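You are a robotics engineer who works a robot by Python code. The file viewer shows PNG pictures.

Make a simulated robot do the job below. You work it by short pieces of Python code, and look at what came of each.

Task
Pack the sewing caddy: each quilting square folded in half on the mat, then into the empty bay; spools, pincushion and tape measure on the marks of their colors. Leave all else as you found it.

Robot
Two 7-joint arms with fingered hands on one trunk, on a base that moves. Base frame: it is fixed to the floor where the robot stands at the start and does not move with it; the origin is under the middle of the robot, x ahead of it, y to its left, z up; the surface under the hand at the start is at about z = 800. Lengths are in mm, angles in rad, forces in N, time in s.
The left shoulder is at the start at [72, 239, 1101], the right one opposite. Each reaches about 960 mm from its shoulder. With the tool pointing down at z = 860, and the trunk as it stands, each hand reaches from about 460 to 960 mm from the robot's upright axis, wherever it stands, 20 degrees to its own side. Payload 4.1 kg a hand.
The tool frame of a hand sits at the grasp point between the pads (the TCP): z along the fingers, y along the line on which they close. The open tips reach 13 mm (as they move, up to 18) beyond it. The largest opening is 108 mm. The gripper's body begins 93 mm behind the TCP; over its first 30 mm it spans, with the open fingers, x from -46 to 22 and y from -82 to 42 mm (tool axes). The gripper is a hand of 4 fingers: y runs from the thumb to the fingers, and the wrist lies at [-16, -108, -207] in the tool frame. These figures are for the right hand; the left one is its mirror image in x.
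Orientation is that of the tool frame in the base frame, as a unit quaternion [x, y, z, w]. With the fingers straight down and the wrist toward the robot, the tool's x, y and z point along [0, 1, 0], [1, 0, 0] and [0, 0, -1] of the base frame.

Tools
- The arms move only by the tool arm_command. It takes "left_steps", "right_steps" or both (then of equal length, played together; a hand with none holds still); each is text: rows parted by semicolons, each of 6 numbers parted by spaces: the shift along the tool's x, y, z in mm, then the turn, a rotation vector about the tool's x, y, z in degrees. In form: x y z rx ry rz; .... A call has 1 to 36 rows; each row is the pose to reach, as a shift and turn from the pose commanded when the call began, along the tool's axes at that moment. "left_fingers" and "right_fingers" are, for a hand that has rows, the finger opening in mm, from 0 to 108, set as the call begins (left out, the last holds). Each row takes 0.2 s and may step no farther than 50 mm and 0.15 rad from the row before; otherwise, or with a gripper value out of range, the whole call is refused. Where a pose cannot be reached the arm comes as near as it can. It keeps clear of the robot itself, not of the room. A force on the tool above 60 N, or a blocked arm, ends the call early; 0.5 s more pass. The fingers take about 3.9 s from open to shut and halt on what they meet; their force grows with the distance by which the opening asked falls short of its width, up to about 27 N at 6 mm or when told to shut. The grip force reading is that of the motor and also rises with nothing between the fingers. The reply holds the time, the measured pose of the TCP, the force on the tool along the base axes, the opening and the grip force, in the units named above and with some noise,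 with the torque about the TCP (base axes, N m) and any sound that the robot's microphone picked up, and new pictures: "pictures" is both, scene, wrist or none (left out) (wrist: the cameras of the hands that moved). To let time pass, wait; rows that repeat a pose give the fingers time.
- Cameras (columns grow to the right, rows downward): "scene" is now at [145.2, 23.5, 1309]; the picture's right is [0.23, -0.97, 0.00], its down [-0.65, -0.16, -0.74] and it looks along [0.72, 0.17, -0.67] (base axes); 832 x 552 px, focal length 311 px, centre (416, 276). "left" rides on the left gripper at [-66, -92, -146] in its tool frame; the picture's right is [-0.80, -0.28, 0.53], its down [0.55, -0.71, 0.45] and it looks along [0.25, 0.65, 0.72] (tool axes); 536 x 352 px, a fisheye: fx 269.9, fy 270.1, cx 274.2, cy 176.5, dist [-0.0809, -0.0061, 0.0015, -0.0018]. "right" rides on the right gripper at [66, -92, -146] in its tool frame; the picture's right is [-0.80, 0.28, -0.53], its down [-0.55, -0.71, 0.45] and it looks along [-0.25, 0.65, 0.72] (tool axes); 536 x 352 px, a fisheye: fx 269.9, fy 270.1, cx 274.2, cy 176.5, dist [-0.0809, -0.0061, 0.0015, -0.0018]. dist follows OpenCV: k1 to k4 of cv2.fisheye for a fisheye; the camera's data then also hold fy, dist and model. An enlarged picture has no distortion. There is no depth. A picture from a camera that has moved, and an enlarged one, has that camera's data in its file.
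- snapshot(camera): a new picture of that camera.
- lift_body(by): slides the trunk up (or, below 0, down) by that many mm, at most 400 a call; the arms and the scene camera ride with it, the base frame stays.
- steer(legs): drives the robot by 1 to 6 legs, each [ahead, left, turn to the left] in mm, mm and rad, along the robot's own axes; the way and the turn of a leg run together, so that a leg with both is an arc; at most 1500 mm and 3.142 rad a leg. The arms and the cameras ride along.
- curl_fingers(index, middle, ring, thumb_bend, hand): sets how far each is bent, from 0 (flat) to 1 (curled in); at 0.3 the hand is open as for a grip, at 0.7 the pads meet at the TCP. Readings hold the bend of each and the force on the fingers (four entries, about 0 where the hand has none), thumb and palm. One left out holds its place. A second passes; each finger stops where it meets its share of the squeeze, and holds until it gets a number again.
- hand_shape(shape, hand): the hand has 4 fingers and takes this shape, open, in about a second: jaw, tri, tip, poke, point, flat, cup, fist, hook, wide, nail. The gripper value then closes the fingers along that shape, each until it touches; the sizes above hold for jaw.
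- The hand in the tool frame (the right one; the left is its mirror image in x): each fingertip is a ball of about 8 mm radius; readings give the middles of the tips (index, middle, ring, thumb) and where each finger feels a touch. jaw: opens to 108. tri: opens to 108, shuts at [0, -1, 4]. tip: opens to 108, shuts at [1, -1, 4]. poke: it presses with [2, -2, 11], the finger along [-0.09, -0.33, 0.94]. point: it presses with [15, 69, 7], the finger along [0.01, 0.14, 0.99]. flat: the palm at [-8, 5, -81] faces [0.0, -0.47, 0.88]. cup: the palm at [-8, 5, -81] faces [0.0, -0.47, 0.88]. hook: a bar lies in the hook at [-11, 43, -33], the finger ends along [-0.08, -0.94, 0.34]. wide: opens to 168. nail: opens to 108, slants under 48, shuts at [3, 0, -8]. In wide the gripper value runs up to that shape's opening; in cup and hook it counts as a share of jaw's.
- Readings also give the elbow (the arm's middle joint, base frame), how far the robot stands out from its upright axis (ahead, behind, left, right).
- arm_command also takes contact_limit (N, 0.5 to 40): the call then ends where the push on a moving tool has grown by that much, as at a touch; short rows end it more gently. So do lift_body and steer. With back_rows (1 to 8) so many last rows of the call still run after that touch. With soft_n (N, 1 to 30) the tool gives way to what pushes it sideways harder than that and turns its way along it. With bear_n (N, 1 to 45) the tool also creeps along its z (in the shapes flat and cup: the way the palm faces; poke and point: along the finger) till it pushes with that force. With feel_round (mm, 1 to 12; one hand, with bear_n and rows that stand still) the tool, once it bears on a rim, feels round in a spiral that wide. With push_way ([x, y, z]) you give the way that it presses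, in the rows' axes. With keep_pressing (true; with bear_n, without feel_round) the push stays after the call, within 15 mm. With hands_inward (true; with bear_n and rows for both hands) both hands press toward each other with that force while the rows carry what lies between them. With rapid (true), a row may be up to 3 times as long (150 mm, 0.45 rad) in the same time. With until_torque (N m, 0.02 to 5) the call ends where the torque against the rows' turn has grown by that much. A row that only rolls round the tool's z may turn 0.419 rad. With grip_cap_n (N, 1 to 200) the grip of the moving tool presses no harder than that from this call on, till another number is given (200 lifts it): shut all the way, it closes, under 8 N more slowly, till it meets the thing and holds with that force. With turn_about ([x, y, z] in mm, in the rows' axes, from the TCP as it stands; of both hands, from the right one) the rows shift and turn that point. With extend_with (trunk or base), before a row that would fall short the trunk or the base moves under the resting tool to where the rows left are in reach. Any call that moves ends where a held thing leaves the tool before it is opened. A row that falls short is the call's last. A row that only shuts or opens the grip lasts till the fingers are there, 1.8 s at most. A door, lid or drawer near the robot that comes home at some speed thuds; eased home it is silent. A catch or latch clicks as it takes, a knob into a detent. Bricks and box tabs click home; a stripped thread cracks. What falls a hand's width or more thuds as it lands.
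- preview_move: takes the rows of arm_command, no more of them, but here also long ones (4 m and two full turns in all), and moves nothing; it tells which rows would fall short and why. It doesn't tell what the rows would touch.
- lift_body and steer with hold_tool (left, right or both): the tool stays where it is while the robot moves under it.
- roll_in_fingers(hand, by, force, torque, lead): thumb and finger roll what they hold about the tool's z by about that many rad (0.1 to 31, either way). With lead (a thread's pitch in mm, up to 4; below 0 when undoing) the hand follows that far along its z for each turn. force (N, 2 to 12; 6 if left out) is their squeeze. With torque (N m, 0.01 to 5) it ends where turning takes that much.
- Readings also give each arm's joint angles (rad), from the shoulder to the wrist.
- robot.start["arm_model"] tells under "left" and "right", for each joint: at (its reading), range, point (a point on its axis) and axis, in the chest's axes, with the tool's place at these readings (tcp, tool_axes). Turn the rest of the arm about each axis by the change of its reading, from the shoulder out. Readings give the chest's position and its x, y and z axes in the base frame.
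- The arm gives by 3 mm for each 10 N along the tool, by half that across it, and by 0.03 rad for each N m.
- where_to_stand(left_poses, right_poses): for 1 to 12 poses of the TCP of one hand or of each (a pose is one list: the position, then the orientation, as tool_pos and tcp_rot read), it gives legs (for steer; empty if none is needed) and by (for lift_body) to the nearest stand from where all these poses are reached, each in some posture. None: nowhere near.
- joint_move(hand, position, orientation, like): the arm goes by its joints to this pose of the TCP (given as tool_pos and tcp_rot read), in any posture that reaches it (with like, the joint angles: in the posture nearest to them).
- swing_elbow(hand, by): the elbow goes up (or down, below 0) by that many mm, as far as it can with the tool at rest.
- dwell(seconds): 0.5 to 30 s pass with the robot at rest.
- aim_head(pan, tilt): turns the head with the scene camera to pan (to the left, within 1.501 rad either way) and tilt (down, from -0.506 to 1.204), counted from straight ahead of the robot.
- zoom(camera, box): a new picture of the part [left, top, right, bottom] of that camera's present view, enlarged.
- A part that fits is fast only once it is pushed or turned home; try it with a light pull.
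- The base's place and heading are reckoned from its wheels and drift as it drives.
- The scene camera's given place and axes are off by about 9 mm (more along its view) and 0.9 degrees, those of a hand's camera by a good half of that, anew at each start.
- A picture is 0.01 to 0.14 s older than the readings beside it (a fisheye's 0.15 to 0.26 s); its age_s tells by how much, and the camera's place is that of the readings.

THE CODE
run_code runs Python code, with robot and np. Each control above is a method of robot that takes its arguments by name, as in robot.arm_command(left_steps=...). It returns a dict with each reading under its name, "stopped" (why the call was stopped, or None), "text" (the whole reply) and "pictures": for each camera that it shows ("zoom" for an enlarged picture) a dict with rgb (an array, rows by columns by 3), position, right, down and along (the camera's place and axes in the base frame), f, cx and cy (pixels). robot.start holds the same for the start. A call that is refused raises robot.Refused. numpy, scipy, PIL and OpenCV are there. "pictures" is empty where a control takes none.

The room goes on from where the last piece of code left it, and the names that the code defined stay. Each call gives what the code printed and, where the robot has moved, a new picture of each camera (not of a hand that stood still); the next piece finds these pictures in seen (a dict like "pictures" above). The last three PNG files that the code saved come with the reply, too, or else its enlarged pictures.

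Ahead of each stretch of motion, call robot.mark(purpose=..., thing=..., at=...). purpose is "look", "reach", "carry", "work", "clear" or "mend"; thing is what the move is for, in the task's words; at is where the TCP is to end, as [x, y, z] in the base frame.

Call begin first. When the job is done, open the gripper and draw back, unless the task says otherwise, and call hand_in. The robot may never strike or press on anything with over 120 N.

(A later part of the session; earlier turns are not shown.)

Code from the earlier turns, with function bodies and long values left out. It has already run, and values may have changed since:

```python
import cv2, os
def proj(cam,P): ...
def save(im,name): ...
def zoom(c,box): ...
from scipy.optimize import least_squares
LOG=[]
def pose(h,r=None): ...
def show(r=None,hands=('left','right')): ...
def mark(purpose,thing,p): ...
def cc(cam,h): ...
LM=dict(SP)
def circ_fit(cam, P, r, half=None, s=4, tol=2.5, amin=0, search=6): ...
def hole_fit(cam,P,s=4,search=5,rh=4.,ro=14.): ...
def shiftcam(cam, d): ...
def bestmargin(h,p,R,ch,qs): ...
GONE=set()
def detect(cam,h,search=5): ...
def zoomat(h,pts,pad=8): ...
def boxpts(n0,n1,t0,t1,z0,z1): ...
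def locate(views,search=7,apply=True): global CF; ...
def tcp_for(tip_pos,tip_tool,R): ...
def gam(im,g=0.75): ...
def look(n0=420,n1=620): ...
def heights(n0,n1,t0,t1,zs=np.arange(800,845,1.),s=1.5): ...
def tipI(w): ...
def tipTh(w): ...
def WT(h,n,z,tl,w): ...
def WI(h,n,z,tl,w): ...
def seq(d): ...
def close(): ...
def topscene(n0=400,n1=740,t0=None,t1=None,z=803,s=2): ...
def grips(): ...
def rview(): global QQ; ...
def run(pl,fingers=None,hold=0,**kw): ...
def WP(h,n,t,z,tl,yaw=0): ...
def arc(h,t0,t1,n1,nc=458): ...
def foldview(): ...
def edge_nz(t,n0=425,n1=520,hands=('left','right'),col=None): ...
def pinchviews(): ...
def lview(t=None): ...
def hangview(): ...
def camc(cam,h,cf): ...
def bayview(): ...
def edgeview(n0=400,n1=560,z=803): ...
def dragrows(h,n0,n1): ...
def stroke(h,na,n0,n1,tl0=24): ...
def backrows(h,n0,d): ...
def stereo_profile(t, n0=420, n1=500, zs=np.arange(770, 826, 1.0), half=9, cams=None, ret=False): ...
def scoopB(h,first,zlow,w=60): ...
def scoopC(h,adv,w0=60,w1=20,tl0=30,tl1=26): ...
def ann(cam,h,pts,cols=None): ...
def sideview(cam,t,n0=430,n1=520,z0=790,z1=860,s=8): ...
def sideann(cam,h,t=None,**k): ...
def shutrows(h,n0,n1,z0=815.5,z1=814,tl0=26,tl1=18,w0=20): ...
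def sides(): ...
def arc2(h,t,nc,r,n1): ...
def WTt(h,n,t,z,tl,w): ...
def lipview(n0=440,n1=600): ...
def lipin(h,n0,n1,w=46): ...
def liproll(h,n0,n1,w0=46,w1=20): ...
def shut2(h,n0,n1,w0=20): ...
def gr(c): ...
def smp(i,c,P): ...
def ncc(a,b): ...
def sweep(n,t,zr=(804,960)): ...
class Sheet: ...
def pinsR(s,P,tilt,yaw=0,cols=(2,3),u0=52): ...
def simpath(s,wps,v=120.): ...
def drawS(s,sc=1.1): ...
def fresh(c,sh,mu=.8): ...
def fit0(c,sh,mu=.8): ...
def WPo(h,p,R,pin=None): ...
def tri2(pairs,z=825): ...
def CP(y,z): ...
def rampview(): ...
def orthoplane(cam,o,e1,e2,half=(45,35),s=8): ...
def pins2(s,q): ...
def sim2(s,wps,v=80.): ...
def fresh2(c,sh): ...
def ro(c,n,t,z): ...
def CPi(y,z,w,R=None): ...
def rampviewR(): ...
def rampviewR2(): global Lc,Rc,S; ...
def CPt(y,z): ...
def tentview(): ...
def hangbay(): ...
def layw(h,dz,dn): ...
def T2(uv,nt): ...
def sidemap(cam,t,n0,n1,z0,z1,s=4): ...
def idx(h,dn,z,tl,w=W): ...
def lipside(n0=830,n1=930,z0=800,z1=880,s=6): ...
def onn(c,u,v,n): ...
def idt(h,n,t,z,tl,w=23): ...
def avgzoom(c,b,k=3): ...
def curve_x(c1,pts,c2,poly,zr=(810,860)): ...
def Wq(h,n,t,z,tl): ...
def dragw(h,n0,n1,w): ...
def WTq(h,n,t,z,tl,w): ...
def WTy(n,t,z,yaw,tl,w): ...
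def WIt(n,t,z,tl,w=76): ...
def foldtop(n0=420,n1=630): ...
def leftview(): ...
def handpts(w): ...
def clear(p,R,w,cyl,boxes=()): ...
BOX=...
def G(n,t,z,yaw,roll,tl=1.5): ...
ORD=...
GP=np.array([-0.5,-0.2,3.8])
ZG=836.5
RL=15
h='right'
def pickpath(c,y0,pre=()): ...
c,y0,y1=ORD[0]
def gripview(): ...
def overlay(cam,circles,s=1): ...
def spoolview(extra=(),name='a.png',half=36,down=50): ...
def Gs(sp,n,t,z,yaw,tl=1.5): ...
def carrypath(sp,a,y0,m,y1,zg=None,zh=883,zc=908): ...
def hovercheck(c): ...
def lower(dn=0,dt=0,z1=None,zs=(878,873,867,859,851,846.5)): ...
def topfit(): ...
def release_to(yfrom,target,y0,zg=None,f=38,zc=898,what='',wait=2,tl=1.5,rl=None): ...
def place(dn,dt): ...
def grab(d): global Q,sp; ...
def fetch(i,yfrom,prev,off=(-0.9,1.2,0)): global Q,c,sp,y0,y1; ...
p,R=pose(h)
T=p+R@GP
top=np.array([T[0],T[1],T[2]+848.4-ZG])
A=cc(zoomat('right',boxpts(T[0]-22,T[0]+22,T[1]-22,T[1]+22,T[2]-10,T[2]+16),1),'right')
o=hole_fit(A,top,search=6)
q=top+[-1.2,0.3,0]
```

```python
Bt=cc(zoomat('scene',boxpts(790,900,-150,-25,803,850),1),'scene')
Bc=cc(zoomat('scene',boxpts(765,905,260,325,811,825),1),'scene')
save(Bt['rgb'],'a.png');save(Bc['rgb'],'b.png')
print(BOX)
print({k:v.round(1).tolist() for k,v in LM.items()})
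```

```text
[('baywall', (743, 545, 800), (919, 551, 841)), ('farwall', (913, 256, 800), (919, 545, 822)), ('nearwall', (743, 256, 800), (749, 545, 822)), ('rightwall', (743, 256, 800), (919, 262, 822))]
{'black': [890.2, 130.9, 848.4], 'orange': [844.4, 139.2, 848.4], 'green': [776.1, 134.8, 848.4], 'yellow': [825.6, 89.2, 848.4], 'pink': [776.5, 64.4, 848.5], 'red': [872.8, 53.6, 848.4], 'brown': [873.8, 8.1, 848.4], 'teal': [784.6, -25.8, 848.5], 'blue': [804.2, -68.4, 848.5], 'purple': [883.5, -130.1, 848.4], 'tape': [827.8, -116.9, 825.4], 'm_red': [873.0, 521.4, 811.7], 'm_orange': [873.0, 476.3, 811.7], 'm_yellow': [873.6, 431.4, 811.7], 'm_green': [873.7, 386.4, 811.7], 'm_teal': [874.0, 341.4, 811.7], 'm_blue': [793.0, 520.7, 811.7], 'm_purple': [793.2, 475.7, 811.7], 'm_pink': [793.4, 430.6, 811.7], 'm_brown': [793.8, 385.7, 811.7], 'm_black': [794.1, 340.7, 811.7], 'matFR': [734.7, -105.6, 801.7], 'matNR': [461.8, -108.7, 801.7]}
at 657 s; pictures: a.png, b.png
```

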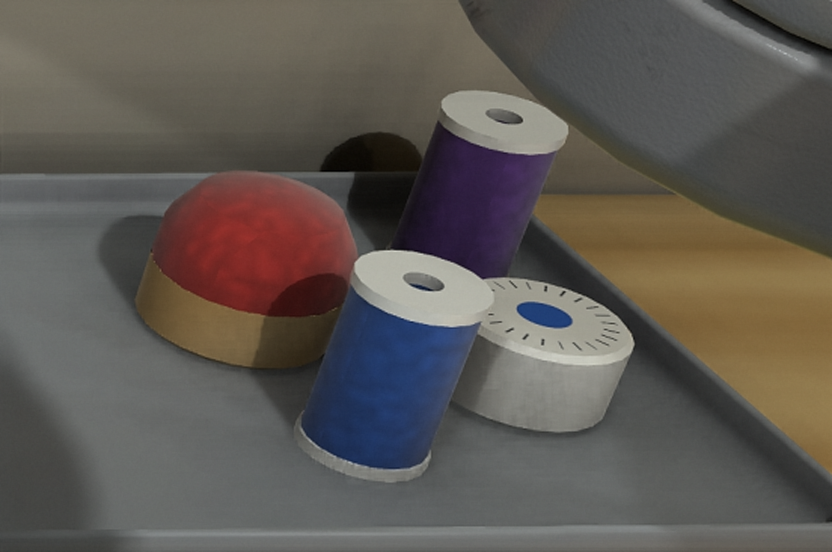

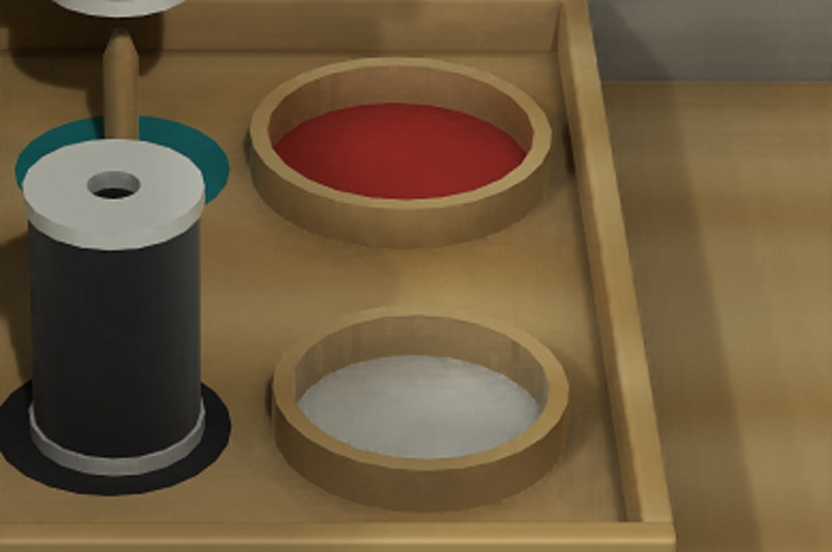

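```python
Bp=cc(zoomat('scene',boxpts(825,880,-82,-28,803,840),1),'scene')
save(Bp['rgb'],'a.png')
for z in (819,820,821,822,823):
    for nm,P,r in (('red',(874,294),25),('white',(794,293),23)):
        for rr in (r-2,r+1.5):
            o=circ_fit(Bc,np.array([P[0],P[1],z*1.]),rr,tol=1.5,search=4)
            print(z,nm,rr,o and (o[0].round(1),round(o[1],1),round(o[2],2)))
```

```text
819 red 23 (array([875.6, 292.5, 819. ]), np.float64(23.3), np.float64(1.0))
819 red 26.5 (array([875.5, 292.5, 819. ]), np.float64(26.4), np.float64(1.0))
819 white 21 (array([794.8, 290.2, 819. ]), np.float64(21.7), np.float64(0.58))
819 white 24.5 (array([795.6, 292.1, 819. ]), np.float64(23.6), np.float64(0.82))
820 red 23 (array([873.8, 292.6, 820. ]), np.float64(23.3), np.float64(1.0))
820 red 26.5 (array([873.8, 292.6, 820. ]), np.float64(26.4), np.float64(1.0))
820 white 21 (array([792.9, 290.4, 820. ]), np.float64(21.7), np.float64(0.6))
820 white 24.5 (array([794.2, 292.4, 820. ]), np.float64(23.7), np.float64(0.73))
821 red 23 (array([872.1, 292.7, 821. ]), np.float64(23.2), np.float64(1.0))
821 red 26.5 (array([872.1, 292.7, 821. ]), np.float64(26.3), np.float64(1.0))
821 white 21 (array([790.9, 291.1, 821. ]), np.float64(21.7), np.float64(0.58))
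821 white 24.5 (array([792.8, 292.4, 821. ]), np.float64(23.6), np.float64(0.77))
822 red 23 (array([870.4, 292.8, 822. ]), np.float64(23.1), np.float64(1.0))
822 red 26.5 (array([870.4, 292.8, 822. ]), np.float64(26.2), np.float64(1.0))
822 white 21 (array([790.4, 290.4, 822. ]), np.float64(21.5), np.float64(0.57))
822 white 24.5 (array([791.3, 292.3, 822. ]), np.float64(23.5), np.float64(0.68))
823 red 23 (array([868.7, 292.8, 823. ]), np.float64(23.1), np.float64(0.97))
823 red 26.5 (array([870.3, 289.6, 823. ]), np.float64(26.3), np.float64(0.43))
823 white 21 (array([789.5, 290.5, 823. ]), np.float64(21.5), np.float64(0.58))
823 white 24.5 (array([789.9, 292.9, 823. ]), np.float64(23.7), np.float64(0.63))
at 657 s; pictures: a.png
```

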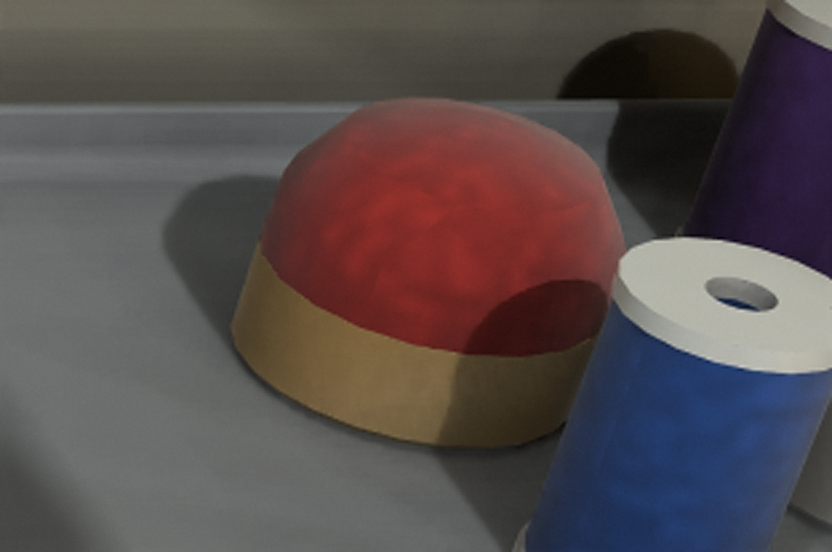

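```python
bot=[(232,332),(260,380),(330,421),(400,442),(470,448),(520,445),(560,428)]
topb=[(260,245),(280,283),(330,318),(400,343),(470,355),(530,355),(590,340)]
sil=[(262,240),(280,175),(295,155),(365,103),(410,97),(480,104),(560,133),(598,165),(623,240)]
def f(x):
    n,t,r_,hb=x;a=np.linspace(0,2*np.pi,720);res=[]
    for pts,z in((bot,803.4),(topb,803.4+hb)):
        U=proj(Bp,np.stack([n+r_*np.cos(a),t+r_*np.sin(a),np.full(720,z)],-1))
        res+=[np.hypot(*(U-np.array(q)).T).min() for q in pts]
    return res
o=least_squares(f,[852,-55,20.5,13],diff_step=1e-4);print(o.x.round(2),np.round(o.fun,1))
n_,t_,r_,hb=o.x
for hd in (18,20,22):
    C=[((n_,t_,803.4+hb+hd*np.sin(a)),r_*np.cos(a),(0,255,255)) for a in np.radians([0,20,40,60,80])]+[((n_,t_,803.4),r_,(255,255,0))]
    if hd==20: save(overlay(Bp,C),'a.png')
```

```text
[859.  -63.1  21.8  14.7] [1.2 0.3 0.9 0.5 1.8 0.4 0.9 0.2 1.5 2.1 0.7 1.6 2.7 0.7]
at 657 s; pictures: a.png
```

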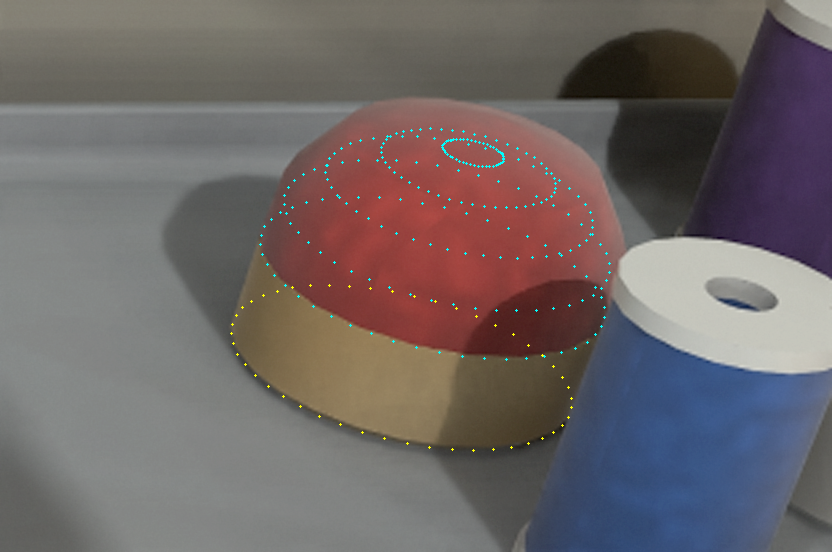

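```python
def cyls(ex=()):
    d={k:(LM[k][0],LM[k][1]+1.5,14,848.4) for k in ('blue','purple') if k not in GONE and k not in ex}
    d['pin']=(859,-62,22,835);d['pin2']=(859,-62,15,843);d['tape']=(827.8,-115.5,18,825.4);return d
for cc_,yy in (('blue',-36),('purple',-60)):
    for dy in (-8,0,8):
        p,R=G(LM[cc_][0],LM[cc_][1]+1.5,ZG,yy+dy,RL);print(cc_,yy+dy,clear(p,R,38,cyls((cc_,'blue'))))
```

```text
blue -44 (np.float64(8.272329445296052), 'tape')
blue -36 (np.float64(7.861487062293875), 'pin')
blue -28 (np.float64(4.549913748313786), 'pin')
purple -68 (np.float64(10.619467207010631), 'pin')
purple -60 (np.float64(11.626931829981304), 'pin')
purple -52 (np.float64(9.76676112286043), 'wall')
at 657 s; pictures: none, as the robot has not moved
```

```python
ORD[8]=('blue',-40,-5)
if place(0.2,0.2): fetch(8,y1,c,off=(-0.7,1.4,0))
```

```text
placed teal None F [-0.3, 0.4, -0.9] grip z 845.2 shift in hand [-0.2  0. ] 0.66 0.54
before closing: spool top off grip [0.8 1.2] 0.81
closed w 22.4 g 9.5 ff [8.3, 0.1, 0.1, 0.0, 8.3, 0.0] top off [0.2 1.5] 0.72
  off right [ 1.1  1.6 -0.8]
t 670.8 None w 23.0 g 9.3 F [1.3, 0.9, -0.8]
[('m_blue', [-0.1, 1.1])]
top off grip [-0.2  0.8] score 0.67 top [793.9 522.2 894.1]
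top - mark [0.9 1.5]
at 671 s; pictures: scene, right, a.png
```

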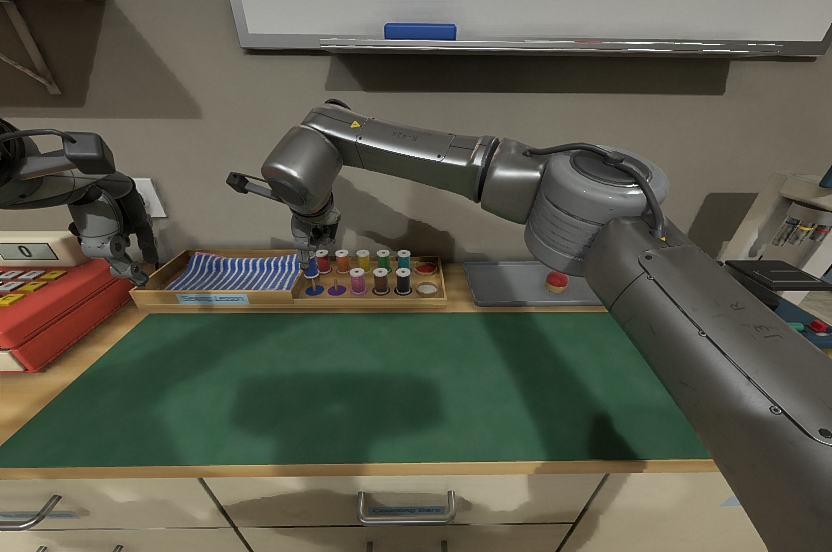

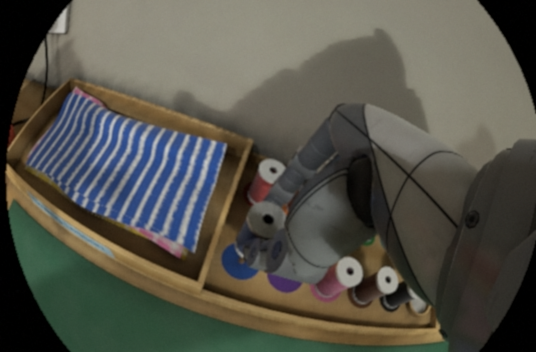

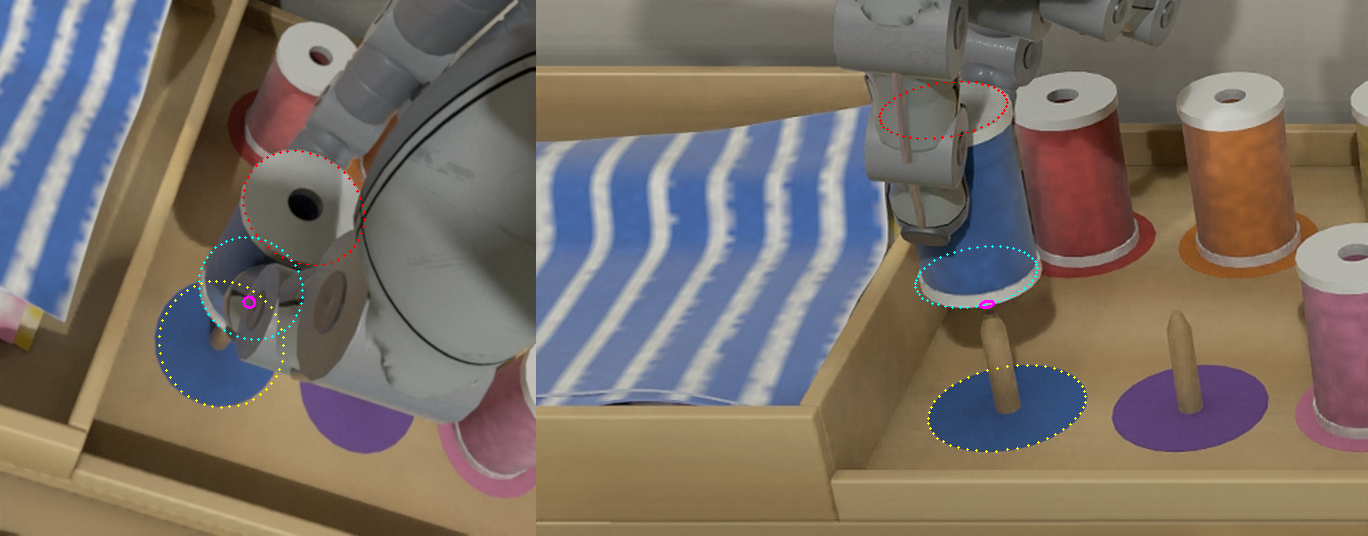

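```python
Bt2=cc(zoomat('scene',boxpts(750,910,-150,100,803,850),1),'scene')
save(gam(Bt2['rgb']),'a.png')
Bt3=cc(zoom('scene',[530,255,600,305]),'scene') if False else None
show()
```

```text
t 670.8 stopped None base [100.2 320. ] -0.008 chest z 938.9
left [586.9 635.8 990.1] [17.9 10.1 -0.2] F [-2.1 -0.3 -1.8] w 23.6 g 0.1 ff [0.0, 0.0, 0.1, 0.0, 0.1, 0.1] elbow [ 276.2  890.5 1135. ]
    tips [[0.0, 19.0, 4.0], [8.8, -4.0, -50.6], [27.3, -7.4, -60.2], [0.8, -20.3, 3.1]] q [2.152, 1.691, -1.494, 2.187, -1.676, 1.51, -1.909]
right [794.2 521.  886. ] [-5.1  1.6 14.9] F [ 1.5  0.3 -0.8] w 23.0 g 9.3 ff [8.4, 0.0, 0.1, 0.0, 8.3, 0.1] elbow [ 559.2  147.2 1069. ]
    tips [[-0.5, 18.1, 3.9], [-8.7, -2.4, -64.1], [-28.5, -4.5, -71.5], [-1.8, -20.0, 3.1]] q [1.852, 0.319, -1.271, 1.08, -1.908, 1.264, -1.756]
at 671 s; pictures: a.png
```

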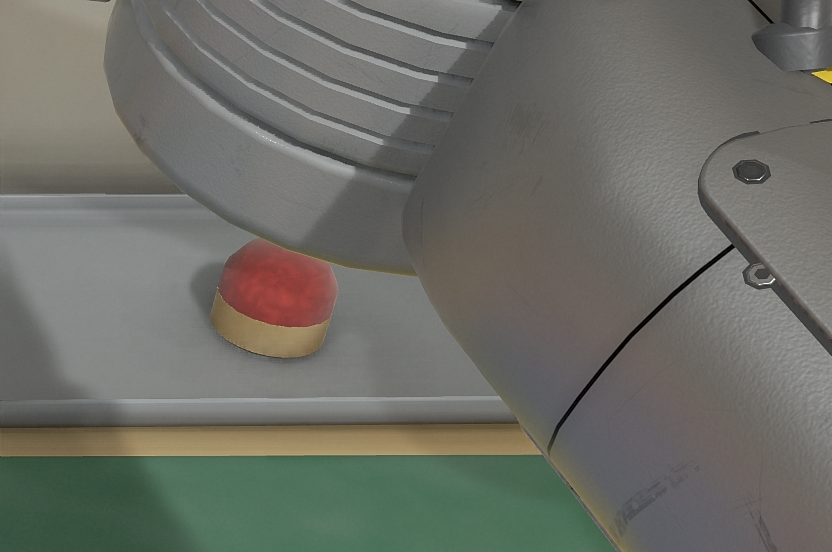

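```python
for a,kw,r in LOG[-8:]:
    print(r['time_s'],r['stopped'],[k for k in r if 'sound' in k or 'hear' in k],r['right_force'],r['right_finger forces'],r.get('right_fingertips') or '')
    print('   ',r['text'][:1500].replace('\n',' | ') if r in [x[2] for x in LOG[-3:]] and False else '')
for a,kw,r in LOG[-3:]: print(r['text'],'\n')
```

```text
645.1 None [] [0.2, 0.9, -1.0] [9.1, 0.1, 0.0, 0.0, 9.0, 0.0] [[0.8, 16.2, 4.6], [-8.9, -1.5, -62.8], [-26.2, -4.2, -71.0], [-1.4, -21.1, 2.9]]
    
651.3 None [] [-0.4, 1.0, -1.9] [0.1, 0.1, 0.0, 0.0, 0.1, 0.1] [[0.2, 26.7, 4.6], [-9.2, -3.5, -50.8], [-27.2, -6.8, -59.2], [-2.2, -27.9, 3.4]]
    
653.0 None [] [-0.5, 0.9, -1.8] [8.7, 0.1, 0.0, 0.1, 8.7, 0.0] [[0.5, 17.7, 3.3], [-9.1, -3.2, -60.5], [-26.9, -6.5, -68.8], [-0.9, -20.1, 3.1]]
    
657.0 None [] [-0.8, 0.5, -0.6] [8.1, 0.0, 0.0, 0.0, 8.0, 0.1] [[0.5, 17.7, 3.3], [-8.9, -1.7, -63.9], [-27.3, -4.4, -70.8], [-0.9, -20.1, 3.1]]
    
658.9 None [] [-0.3, 0.4, -0.9] [8.4, 0.0, 0.0, 0.0, 8.3, 0.0] [[0.5, 17.7, 3.3], [-8.9, -1.7, -63.9], [-27.3, -4.4, -70.8], [-0.9, -20.1, 3.1]]
    
664.6 None [] [0.9, 0.4, -1.3] [0.0, 0.0, 0.0, 0.0, 0.0, 0.0] [[-0.5, 27.0, 3.8], [-8.7, -3.8, -50.4], [-27.1, -7.8, -59.1], [-2.1, -27.2, 2.4]]
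    
666.5 None [] [0.9, 0.4, -1.2] [8.3, 0.1, 0.1, 0.0, 8.3, 0.0] [[1.2, 18.2, 3.9], [-9.0, -4.1, -60.6], [-26.9, -6.6, -68.7], [-0.5, -19.0, 2.5]]
    
670.8 None [] [1.3, 0.9, -0.8] [8.4, 0.0, 0.1, 0.0, 8.3, 0.1] [[-0.5, 18.1, 3.9], [-8.7, -2.4, -64.1], [-28.5, -4.5, -71.5], [-1.8, -20.0, 3.1]]
    
time_s: 664.6
left_tool_pos: [309.8, 800.5, 990.4]
left_tcp_rot: [0.423, 0.902, 0.079, 0.038]
left_force: [-1.4, 0.5, -1.4]
left_moment: [-0.15, -0.37, -0.12]
left_gripper_width: 23.6
left_grip_force: 0.2
left_shape: tip
left_bend: [0.61, 0.93, 0.95, 0.61]
left_finger forces: [0.0, 0.0, 0.0, 0.1, 0.0, 0.0]
left_fingertips: [[0.0, 19.0, 4.0], [8.8, -4.0, -50.6], [27.3, -7.4, -60.2], [0.8, -20.3, 3.1]]
left_joint angles: [2.15, 1.693, -1.494, 2.185, -1.676, 1.506, -1.913]
left_elbow: [-75.0, 922.0, 1134.0]
right_tool_pos: [772.9, 229.5, 840.1]
right_tcp_rot: [0.8, 0.585, 0.115, -0.067]
right_force: [0.9, 0.4, -1.3]
right_moment: [0.02, -0.02, -0.07]
right_gripper_width: 38.8
right_grip_force: 0.1
right_shape: tip
right_bend: [0.55, 0.93, 0.95, 0.56]
right_finger forces: [0.0, 0.0, 0.0, 0.0, 0.0, 0.0]
right_fingertips: [[-0.5, 27.0, 3.8], [-8.7, -3.8, -50.4], [-27.1, -7.8, -59.1], [-2.1, -27.2, 2.4]]
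right_joint angles: [1.489, 1.415, -1.311, 1.595, -1.915, 1.169, -1.752]
right_elbow: [448.0, -74.0, 1048.0]
right joints allow a turn about the tool's z of: [2.618, -0.698]
trunk travel left (down, up): [-446.0, 494.0]
robot x, y, heading: [-24.3, 327.0, 0.375]
stands out: [740.0, 290.0, 650.0, 630.0]
chest position: [-19.6, 333.4, 938.4]
chest axes: [[0.9295, 0.3688, -0.0033], [-0.3688, 0.9295, 0.0002], [0.0032, 0.0011, 1.0]]
head pan, tilt: [0.0, 0.55] 

time_s: 666.5
left_tool_pos: [309.8, 800.5, 990.4]
left_tcp_rot: [0.423, 0.902, 0.079, 0.038]
left_force: [-1.4, 0.4, -1.4]
left_mean force: [-1.39, 0.43, -1.37]
left_moment: [-0.15, -0.37, -0.12]
left_gripper_width: 23.6
left_grip_force: 0.0
left_shape: tip
left_bend: [0.61, 0.93, 0.95, 0.61]
left_finger forces: [0.0, 0.1, 0.0, 0.0, 0.1, 0.0]
left_fingertips: [[0.0, 19.0, 4.0], [8.8, -4.0, -50.6], [27.3, -7.4, -60.2], [0.8, -20.3, 3.1]]
left_joint angles: [2.15, 1.693, -1.494, 2.185, -1.676, 1.506, -1.913]
left_elbow: [-75.0, 922.0, 1134.0]
right_tool_pos: [772.9, 229.7, 840.1]
right_tcp_rot: [0.8, 0.585, 0.115, -0.067]
right_force: [0.9, 0.4, -1.2]
right_mean force: [0.93, 0.38, -1.24]
right_moment: [0.02, -0.02, -0.07]
right_gripper_width: 22.4
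right_grip_force: 9.5
right_shape: tip
right_bend: [0.62, 0.99, 1.0, 0.62]
right_finger forces: [8.3, 0.1, 0.1, 0.0, 8.3, 0.0]
right_fingertips: [[1.2, 18.2, 3.9], [-9.0, -4.1, -60.6], [-26.9, -6.6, -68.7], [-0.5, -19.0, 2.5]]
right_touch: [[1.1, 12.6, 4.1], -, -, [0.0, -13.6, 3.0]]
right_joint angles: [1.489, 1.415, -1.311, 1.595, -1.915, 1.169, -1.752]
right_elbow: [448.0, -74.0, 1048.0]
right joints allow a turn about the tool's z of: [2.618, -0.698]
trunk travel left (down, up): [-446.0, 494.0]
robot x, y, heading: [-24.3, 327.0, 0.375]
stands out: [740.0, 290.0, 650.0, 630.0]
chest position: [-19.6, 333.4, 938.4]
chest axes: [[0.9295, 0.3688, -0.0033], [-0.3688, 0.9295, 0.0002], [0.0032, 0.0011, 1.0]]
head pan, tilt: [0.0, 0.55] 

time_s: 670.8
left_tool_pos: [309.3, 801.6, 990.1]
left_tcp_rot: [0.423, 0.902, 0.079, 0.039]
left_force: [-1.8, -1.1, -1.8]
left_moment: [0.01, -0.42, 0.0]
left_gripper_width: 23.6
left_grip_force: 0.1
left_shape: tip
left_bend: [0.61, 0.93, 0.95, 0.61]
left_finger forces: [0.0, 0.0, 0.1, 0.0, 0.1, 0.1]
left_fingertips: [[0.0, 19.0, 4.0], [8.8, -4.0, -50.6], [27.3, -7.4, -60.2], [0.8, -20.3, 3.1]]
left_joint angles: [2.152, 1.691, -1.494, 2.187, -1.676, 1.51, -1.909]
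left_elbow: [-74.0, 922.0, 1135.0]
right_tool_pos: [544.5, 772.5, 886.0]
right_tcp_rot: [0.589, 0.797, 0.088, -0.096]
right_force: [1.3, 0.9, -0.8]
right_moment: [-0.07, 0.3, 0.04]
right_gripper_width: 23.0
right_grip_force: 9.3
right_shape: tip
right_bend: [0.62, 1.0, 1.0, 0.61]
right_finger forces: [8.4, 0.0, 0.1, 0.0, 8.3, 0.1]
right_fingertips: [[-0.5, 18.1, 3.9], [-8.7, -2.4, -64.1], [-28.5, -4.5, -71.5], [-1.8, -20.0, 3.1]]
right_touch: [[0.0, 12.5, 3.7], -, -, [-0.1, -13.2, 3.5]]
right_joint angles: [1.852, 0.319, -1.271, 1.08, -1.908, 1.264, -1.756]
right_elbow: [466.0, 338.0, 1069.0]
right joints allow a turn about the tool's z of: [0.873, -0.873]
trunk travel left (down, up): [-446.0, 494.0]
robot x, y, heading: [-24.3, 327.0, 0.375]
stands out: [740.0, 290.0, 650.0, 300.0]
chest position: [-19.9, 335.5, 938.9]
chest axes: [[0.9295, 0.3689, -0.0038], [-0.3689, 0.9295, -0.002], [0.0028, 0.0033, 1.0]]
head pan, tilt: [0.0, 0.55]
at 671 s; pictures: none, as the robot has not moved
```

```python
import glob,os
print(os.getcwd())
fs=sorted(glob.glob('**/*zoom.png',recursive=True)+glob.glob('/tmp/**/*zoom.png',recursive=True),key=os.path.getmtime)
print(len(fs),fs[-12:])
```

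```text
/workdir/runs/start0
750 ['pics/1294_zoom.png', 'pics/980_zoom.png', 'pics/1046_zoom.png', 'pics/797_zoom.png', 'pics/833_zoom.png', 'pics/086_zoom.png', 'pics/294_zoom.png', 'pics/149_zoom.png', 'pics/542_zoom.png', 'pics/1538_zoom.png', 'pics/1166_zoom.png', 'pics/1396_zoom.png']
at 671 s; pictures: none, as the robot has not moved
```

```python
from PIL import Image
fs=sorted(glob.glob('pics/*.png'),key=lambda f:int(os.path.basename(f).split('_')[0]))
print(fs[-30:])
zs=[f for f in fs if 'zoom' in f][-18:]
ims=[]
for f in zs:
    im=gam(np.array(Image.open(f).convert('RGB')));im=cv2.resize(im,(300,300));cv2.putText(im,os.path.basename(f),(4,16),0,0.55,(255,255,0),1);ims.append(im)
save(np.vstack([np.hstack(ims[k*6:k*6+6]) for k in range(3)]),'a.png')
```

```text
['pics/1648_scene.png', 'pics/1649_zoom.png', 'pics/1650_right.png', 'pics/1650_scene.png', 'pics/1650_left.png', 'pics/1651_scene.png', 'pics/1652_zoom.png', 'pics/1653_scene.png', 'pics/1654_zoom.png', 'pics/1655_scene.png', 'pics/1656_zoom.png', 'pics/1657_right.png', 'pics/1658_zoom.png', 'pics/1660_right.png', 'pics/1661_zoom.png', 'pics/1663_right.png', 'pics/1664_zoom.png', 'pics/1666_right.png', 'pics/1667_zoom.png', 'pics/1669_right.png', 'pics/1670_zoom.png', 'pics/1671_right.png', 'pics/1672_zoom.png', 'pics/1673_scene.png', 'pics/1674_zoom.png', 'pics/1675_scene.png', 'pics/1675_right.png', 'pics/1675_left.png', 'pics/1676_scene.png', 'pics/1677_zoom.png']
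at 671 s; pictures: a.png
```

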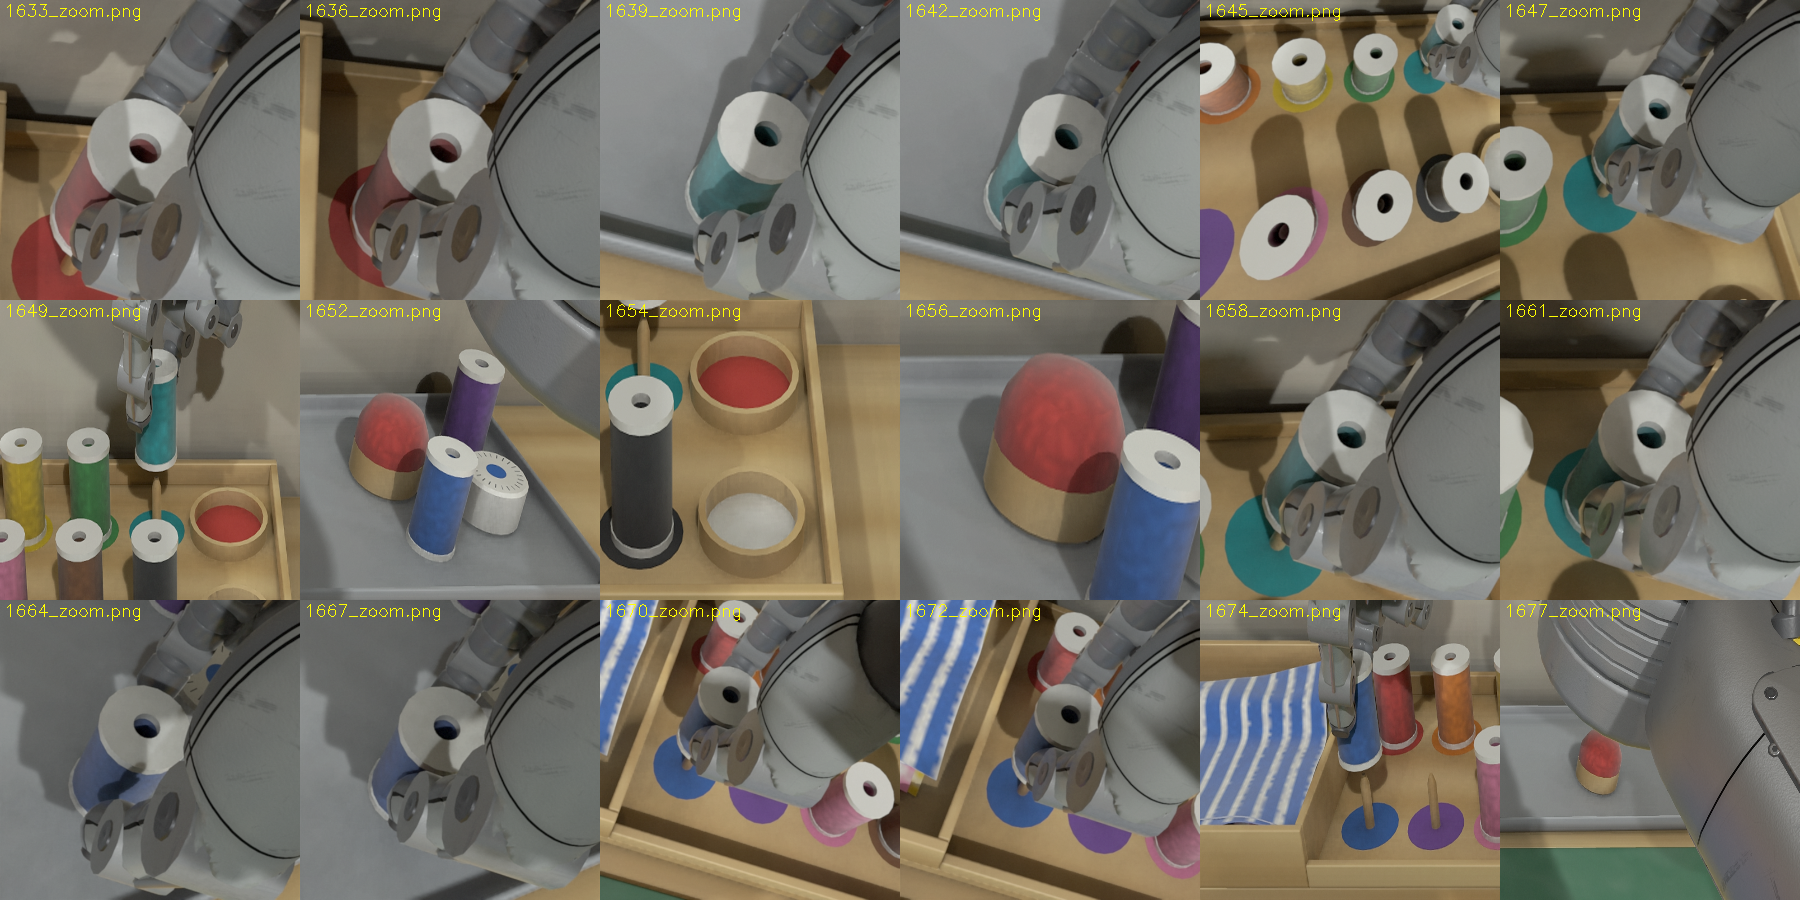

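```python
ims=[gam(np.array(Image.open('pics/%s_right.png'%k).convert('RGB'))) for k in (1657,1660,1663,1666)]
save(cv2.resize(np.vstack([np.hstack(ims[:2]),np.hstack(ims[2:])]),None,fx=1.5,fy=1.5),'a.png')
```

```text
at 671 s; pictures: a.png
```

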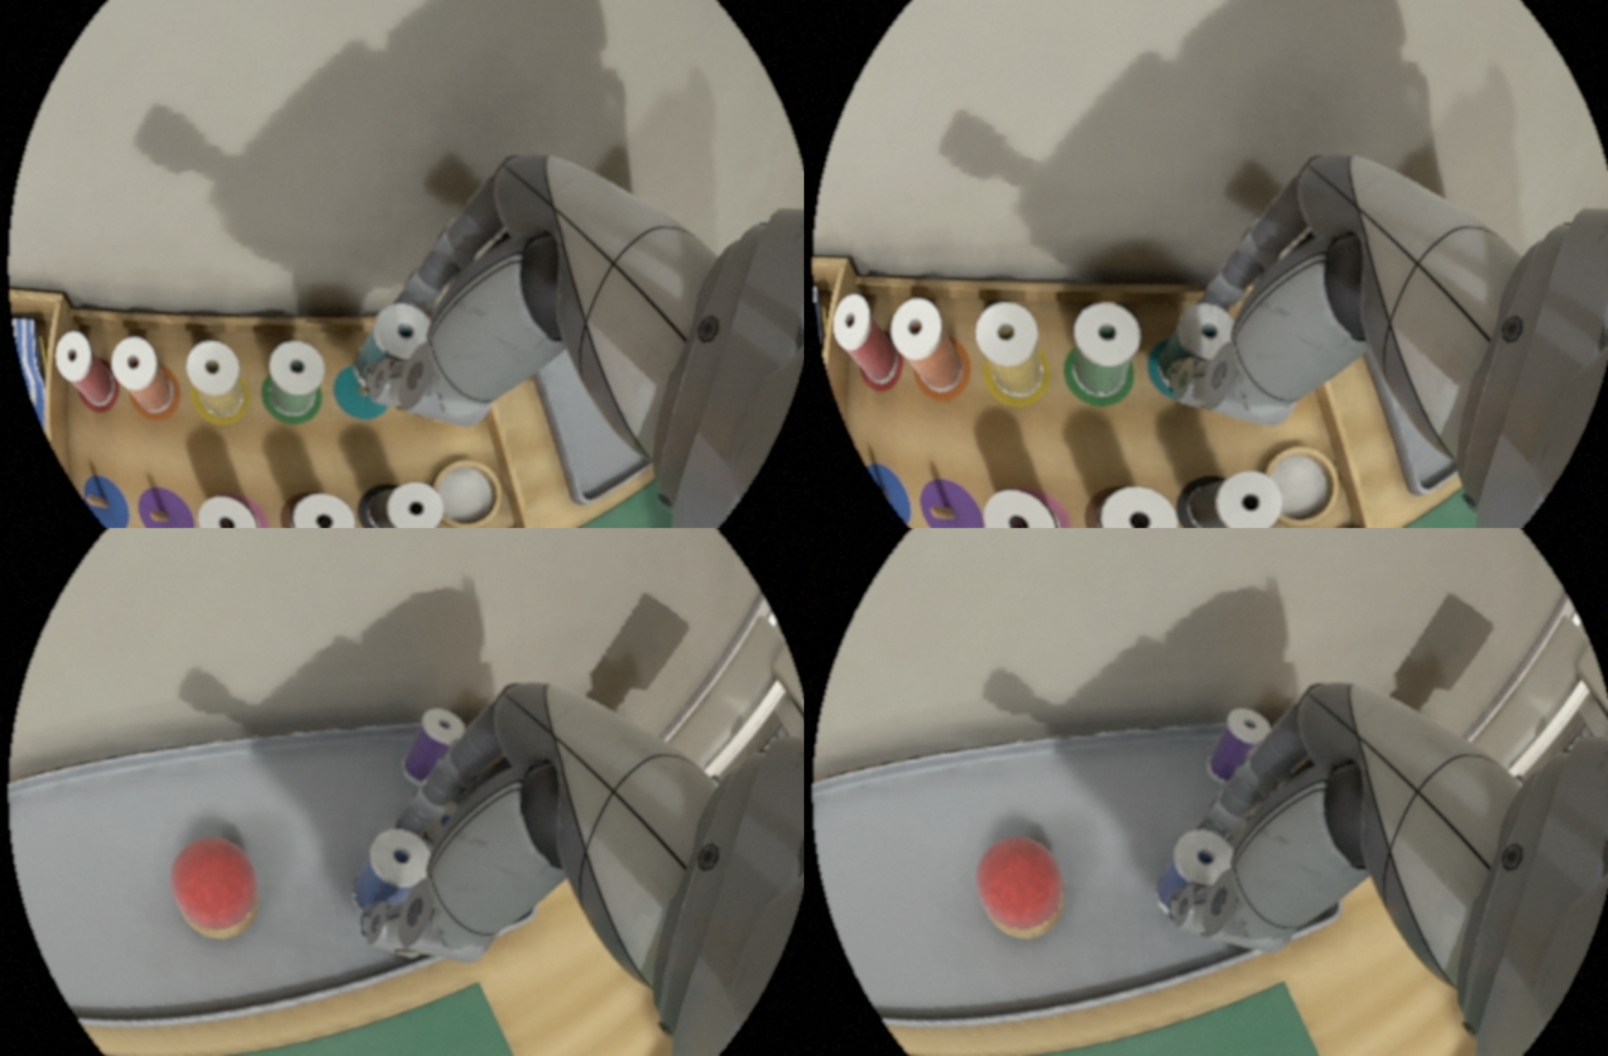

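```python
if place(-0.5,-0.7):
    yfrom=y1;c,y0,y1=ORD[9]
    PL=release_to(yfrom,LM[c]+[-0.8,1.8,0],y0)
    zs=[(p+R@GP)[2] for p,R in zip(*PL[h])];k=max(i for i,z in enumerate(zs) if z>872)+1
    print(np.round(zs,0),k)
    mark('reach','purple spool',PL[h][0][-1])
    r=run({h:(PL[h][0][:k],PL[h][1][:k])},fingers=38);show()
    A=cc(zoomat('right',boxpts(800,915,-165,-90,803,850),1),'right');B=cc(zoomat('scene',boxpts(770,915,-165,60,803,870),1),'scene')
    C=[(LM['purple'],14,(255,0,0)),(LM['tape'],18,(0,255,255))]
    save(np.hstack([overlay(A,C),overlay(B,C)[8:544]]),'a.png')
```

```text
placed blue None F [-0.2, 2.5, -1.8] grip z 844.4 shift in hand [-0.5  0.5] 0.67 0.7
[845. 845. 855. 884. 895. 897. 898. 899. 899. 900. 900. 900. 900. 900. 899. 898. 897. 895. 893. 890. 872. 853. 841. 836.] 21
t 679.7 stopped None base [100.2 320. ] -0.008 chest z 938.9
left [586.9 634.7 990.4] [17.8 10.1 -0.1] F [-1.7 -0.2 -1.5] w 23.6 g 0.1 ff [0.2, 0.0, 0.0, 0.0, 0.0, 0.0] elbow [ 275.3  890.9 1134. ]
    tips [[0.0, 19.0, 4.0], [8.8, -4.0, -50.6], [27.3, -7.4, -60.2], [0.8, -20.3, 3.1]] q [2.15, 1.695, -1.494, 2.187, -1.677, 1.506, -1.913]
right [ 882.3 -126.1  876.2] [-60.1   1.7  15. ] F [ 0.6  0.3 -1.9] w 39.3 g 0.1 ff [0.0, 0.0, 0.0, 0.0, 0.0, 0.0] elbow [ 450.1 -177.6 1059. ]
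    tips [[0.5, 26.4, 4.9], [-9.0, -4.4, -50.5], [-26.6, -6.4, -60.5], [-1.6, -26.5, 2.5]] q [1.606, 1.216, -1.381, 1.166, -1.962, 1.319, -1.679]
at 680 s; pictures: scene, right, a.png
```

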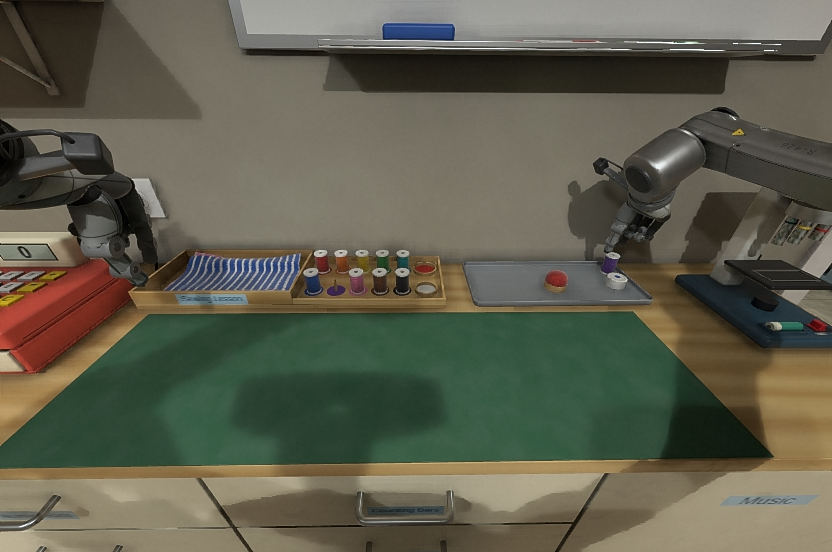

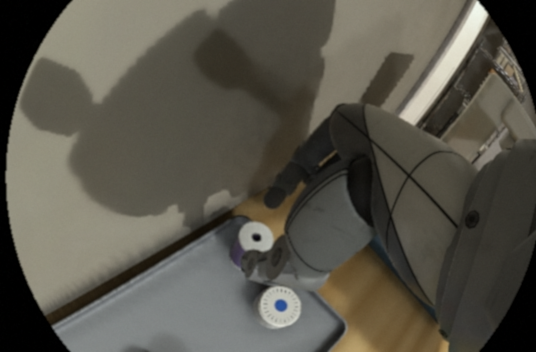

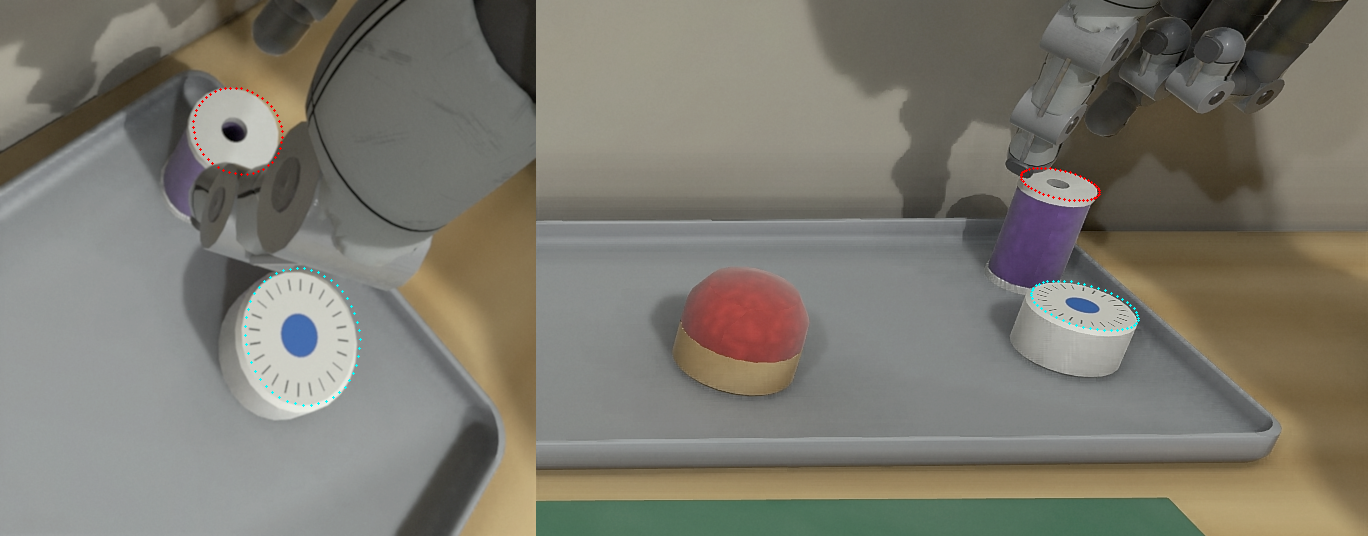

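```python
At=cc(zoomat('right',boxpts(803,853,-141,-91,803,828),1),'right');St=cc(zoomat('scene',boxpts(803,853,-141,-91,803,828),1),'scene')
Sp=cc(zoomat('scene',boxpts(780,850,-15,50,803,845),1),'scene')
for cam in (At,St):
    for rr in (5.5,18):
        o=circ_fit(cam,LM['tape'],rr,tol=1.5,search=4);print(rr,o and (o[0].round(1),round(o[1],1),round(o[2],2)))
o=hole_fit(A,LM['purple']);print('purple',(o[0]-LM['purple']).round(1),o[1])
r=run({h:(PL[h][0][k:],PL[h][1][k:])})
Q,s,d=topfit();print(r['stopped'],r['right_force'],'before closing',d.round(1),s)
if not r['stopped'] and np.linalg.norm(r['right_force'])<6 and np.linalg.norm(d)<4.5: grab(d*0.8 if s>0.55 and np.linalg.norm(d)>1.5 else np.zeros(2))
save(Sp['rgb'],'b.png')
```

```text
5.5 (array([ 828.2, -115.5,  825.4]), np.float64(5.8), np.float64(1.0))
18 (array([ 827.6, -114.8,  825.4]), np.float64(18.2), np.float64(0.79))
5.5 (array([ 827.6, -116.2,  825.4]), np.float64(5.8), np.float64(1.0))
18 (array([ 827.1, -115.8,  825.4]), np.float64(17.4), np.float64(0.77))
purple [0.8 1.2 0. ] 0.9243429
None [1.4, 0.3, -0.9] before closing [0.5 0.2] 0.53643798828125
closed w 23.0 g 9.7 ff [8.5, 0.0, 0.0, 0.0, 8.5, 0.0] top off [-0.5  1.2] 0.54
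t 687.9 None w 23.4 g 10.1 F [-0.8, 1.2, -0.2]
[('m_red', [0.8, 0.5]), ('m_blue', [0.6, 0.8]), ('m_purple', [0.6, 0.6])]
top off grip [0. 0.] score 0.58 top [794.6 474.2 894.9]
top - mark [ 1.4 -1.5]
at 688 s; pictures: scene, right, a.png, b.png
```

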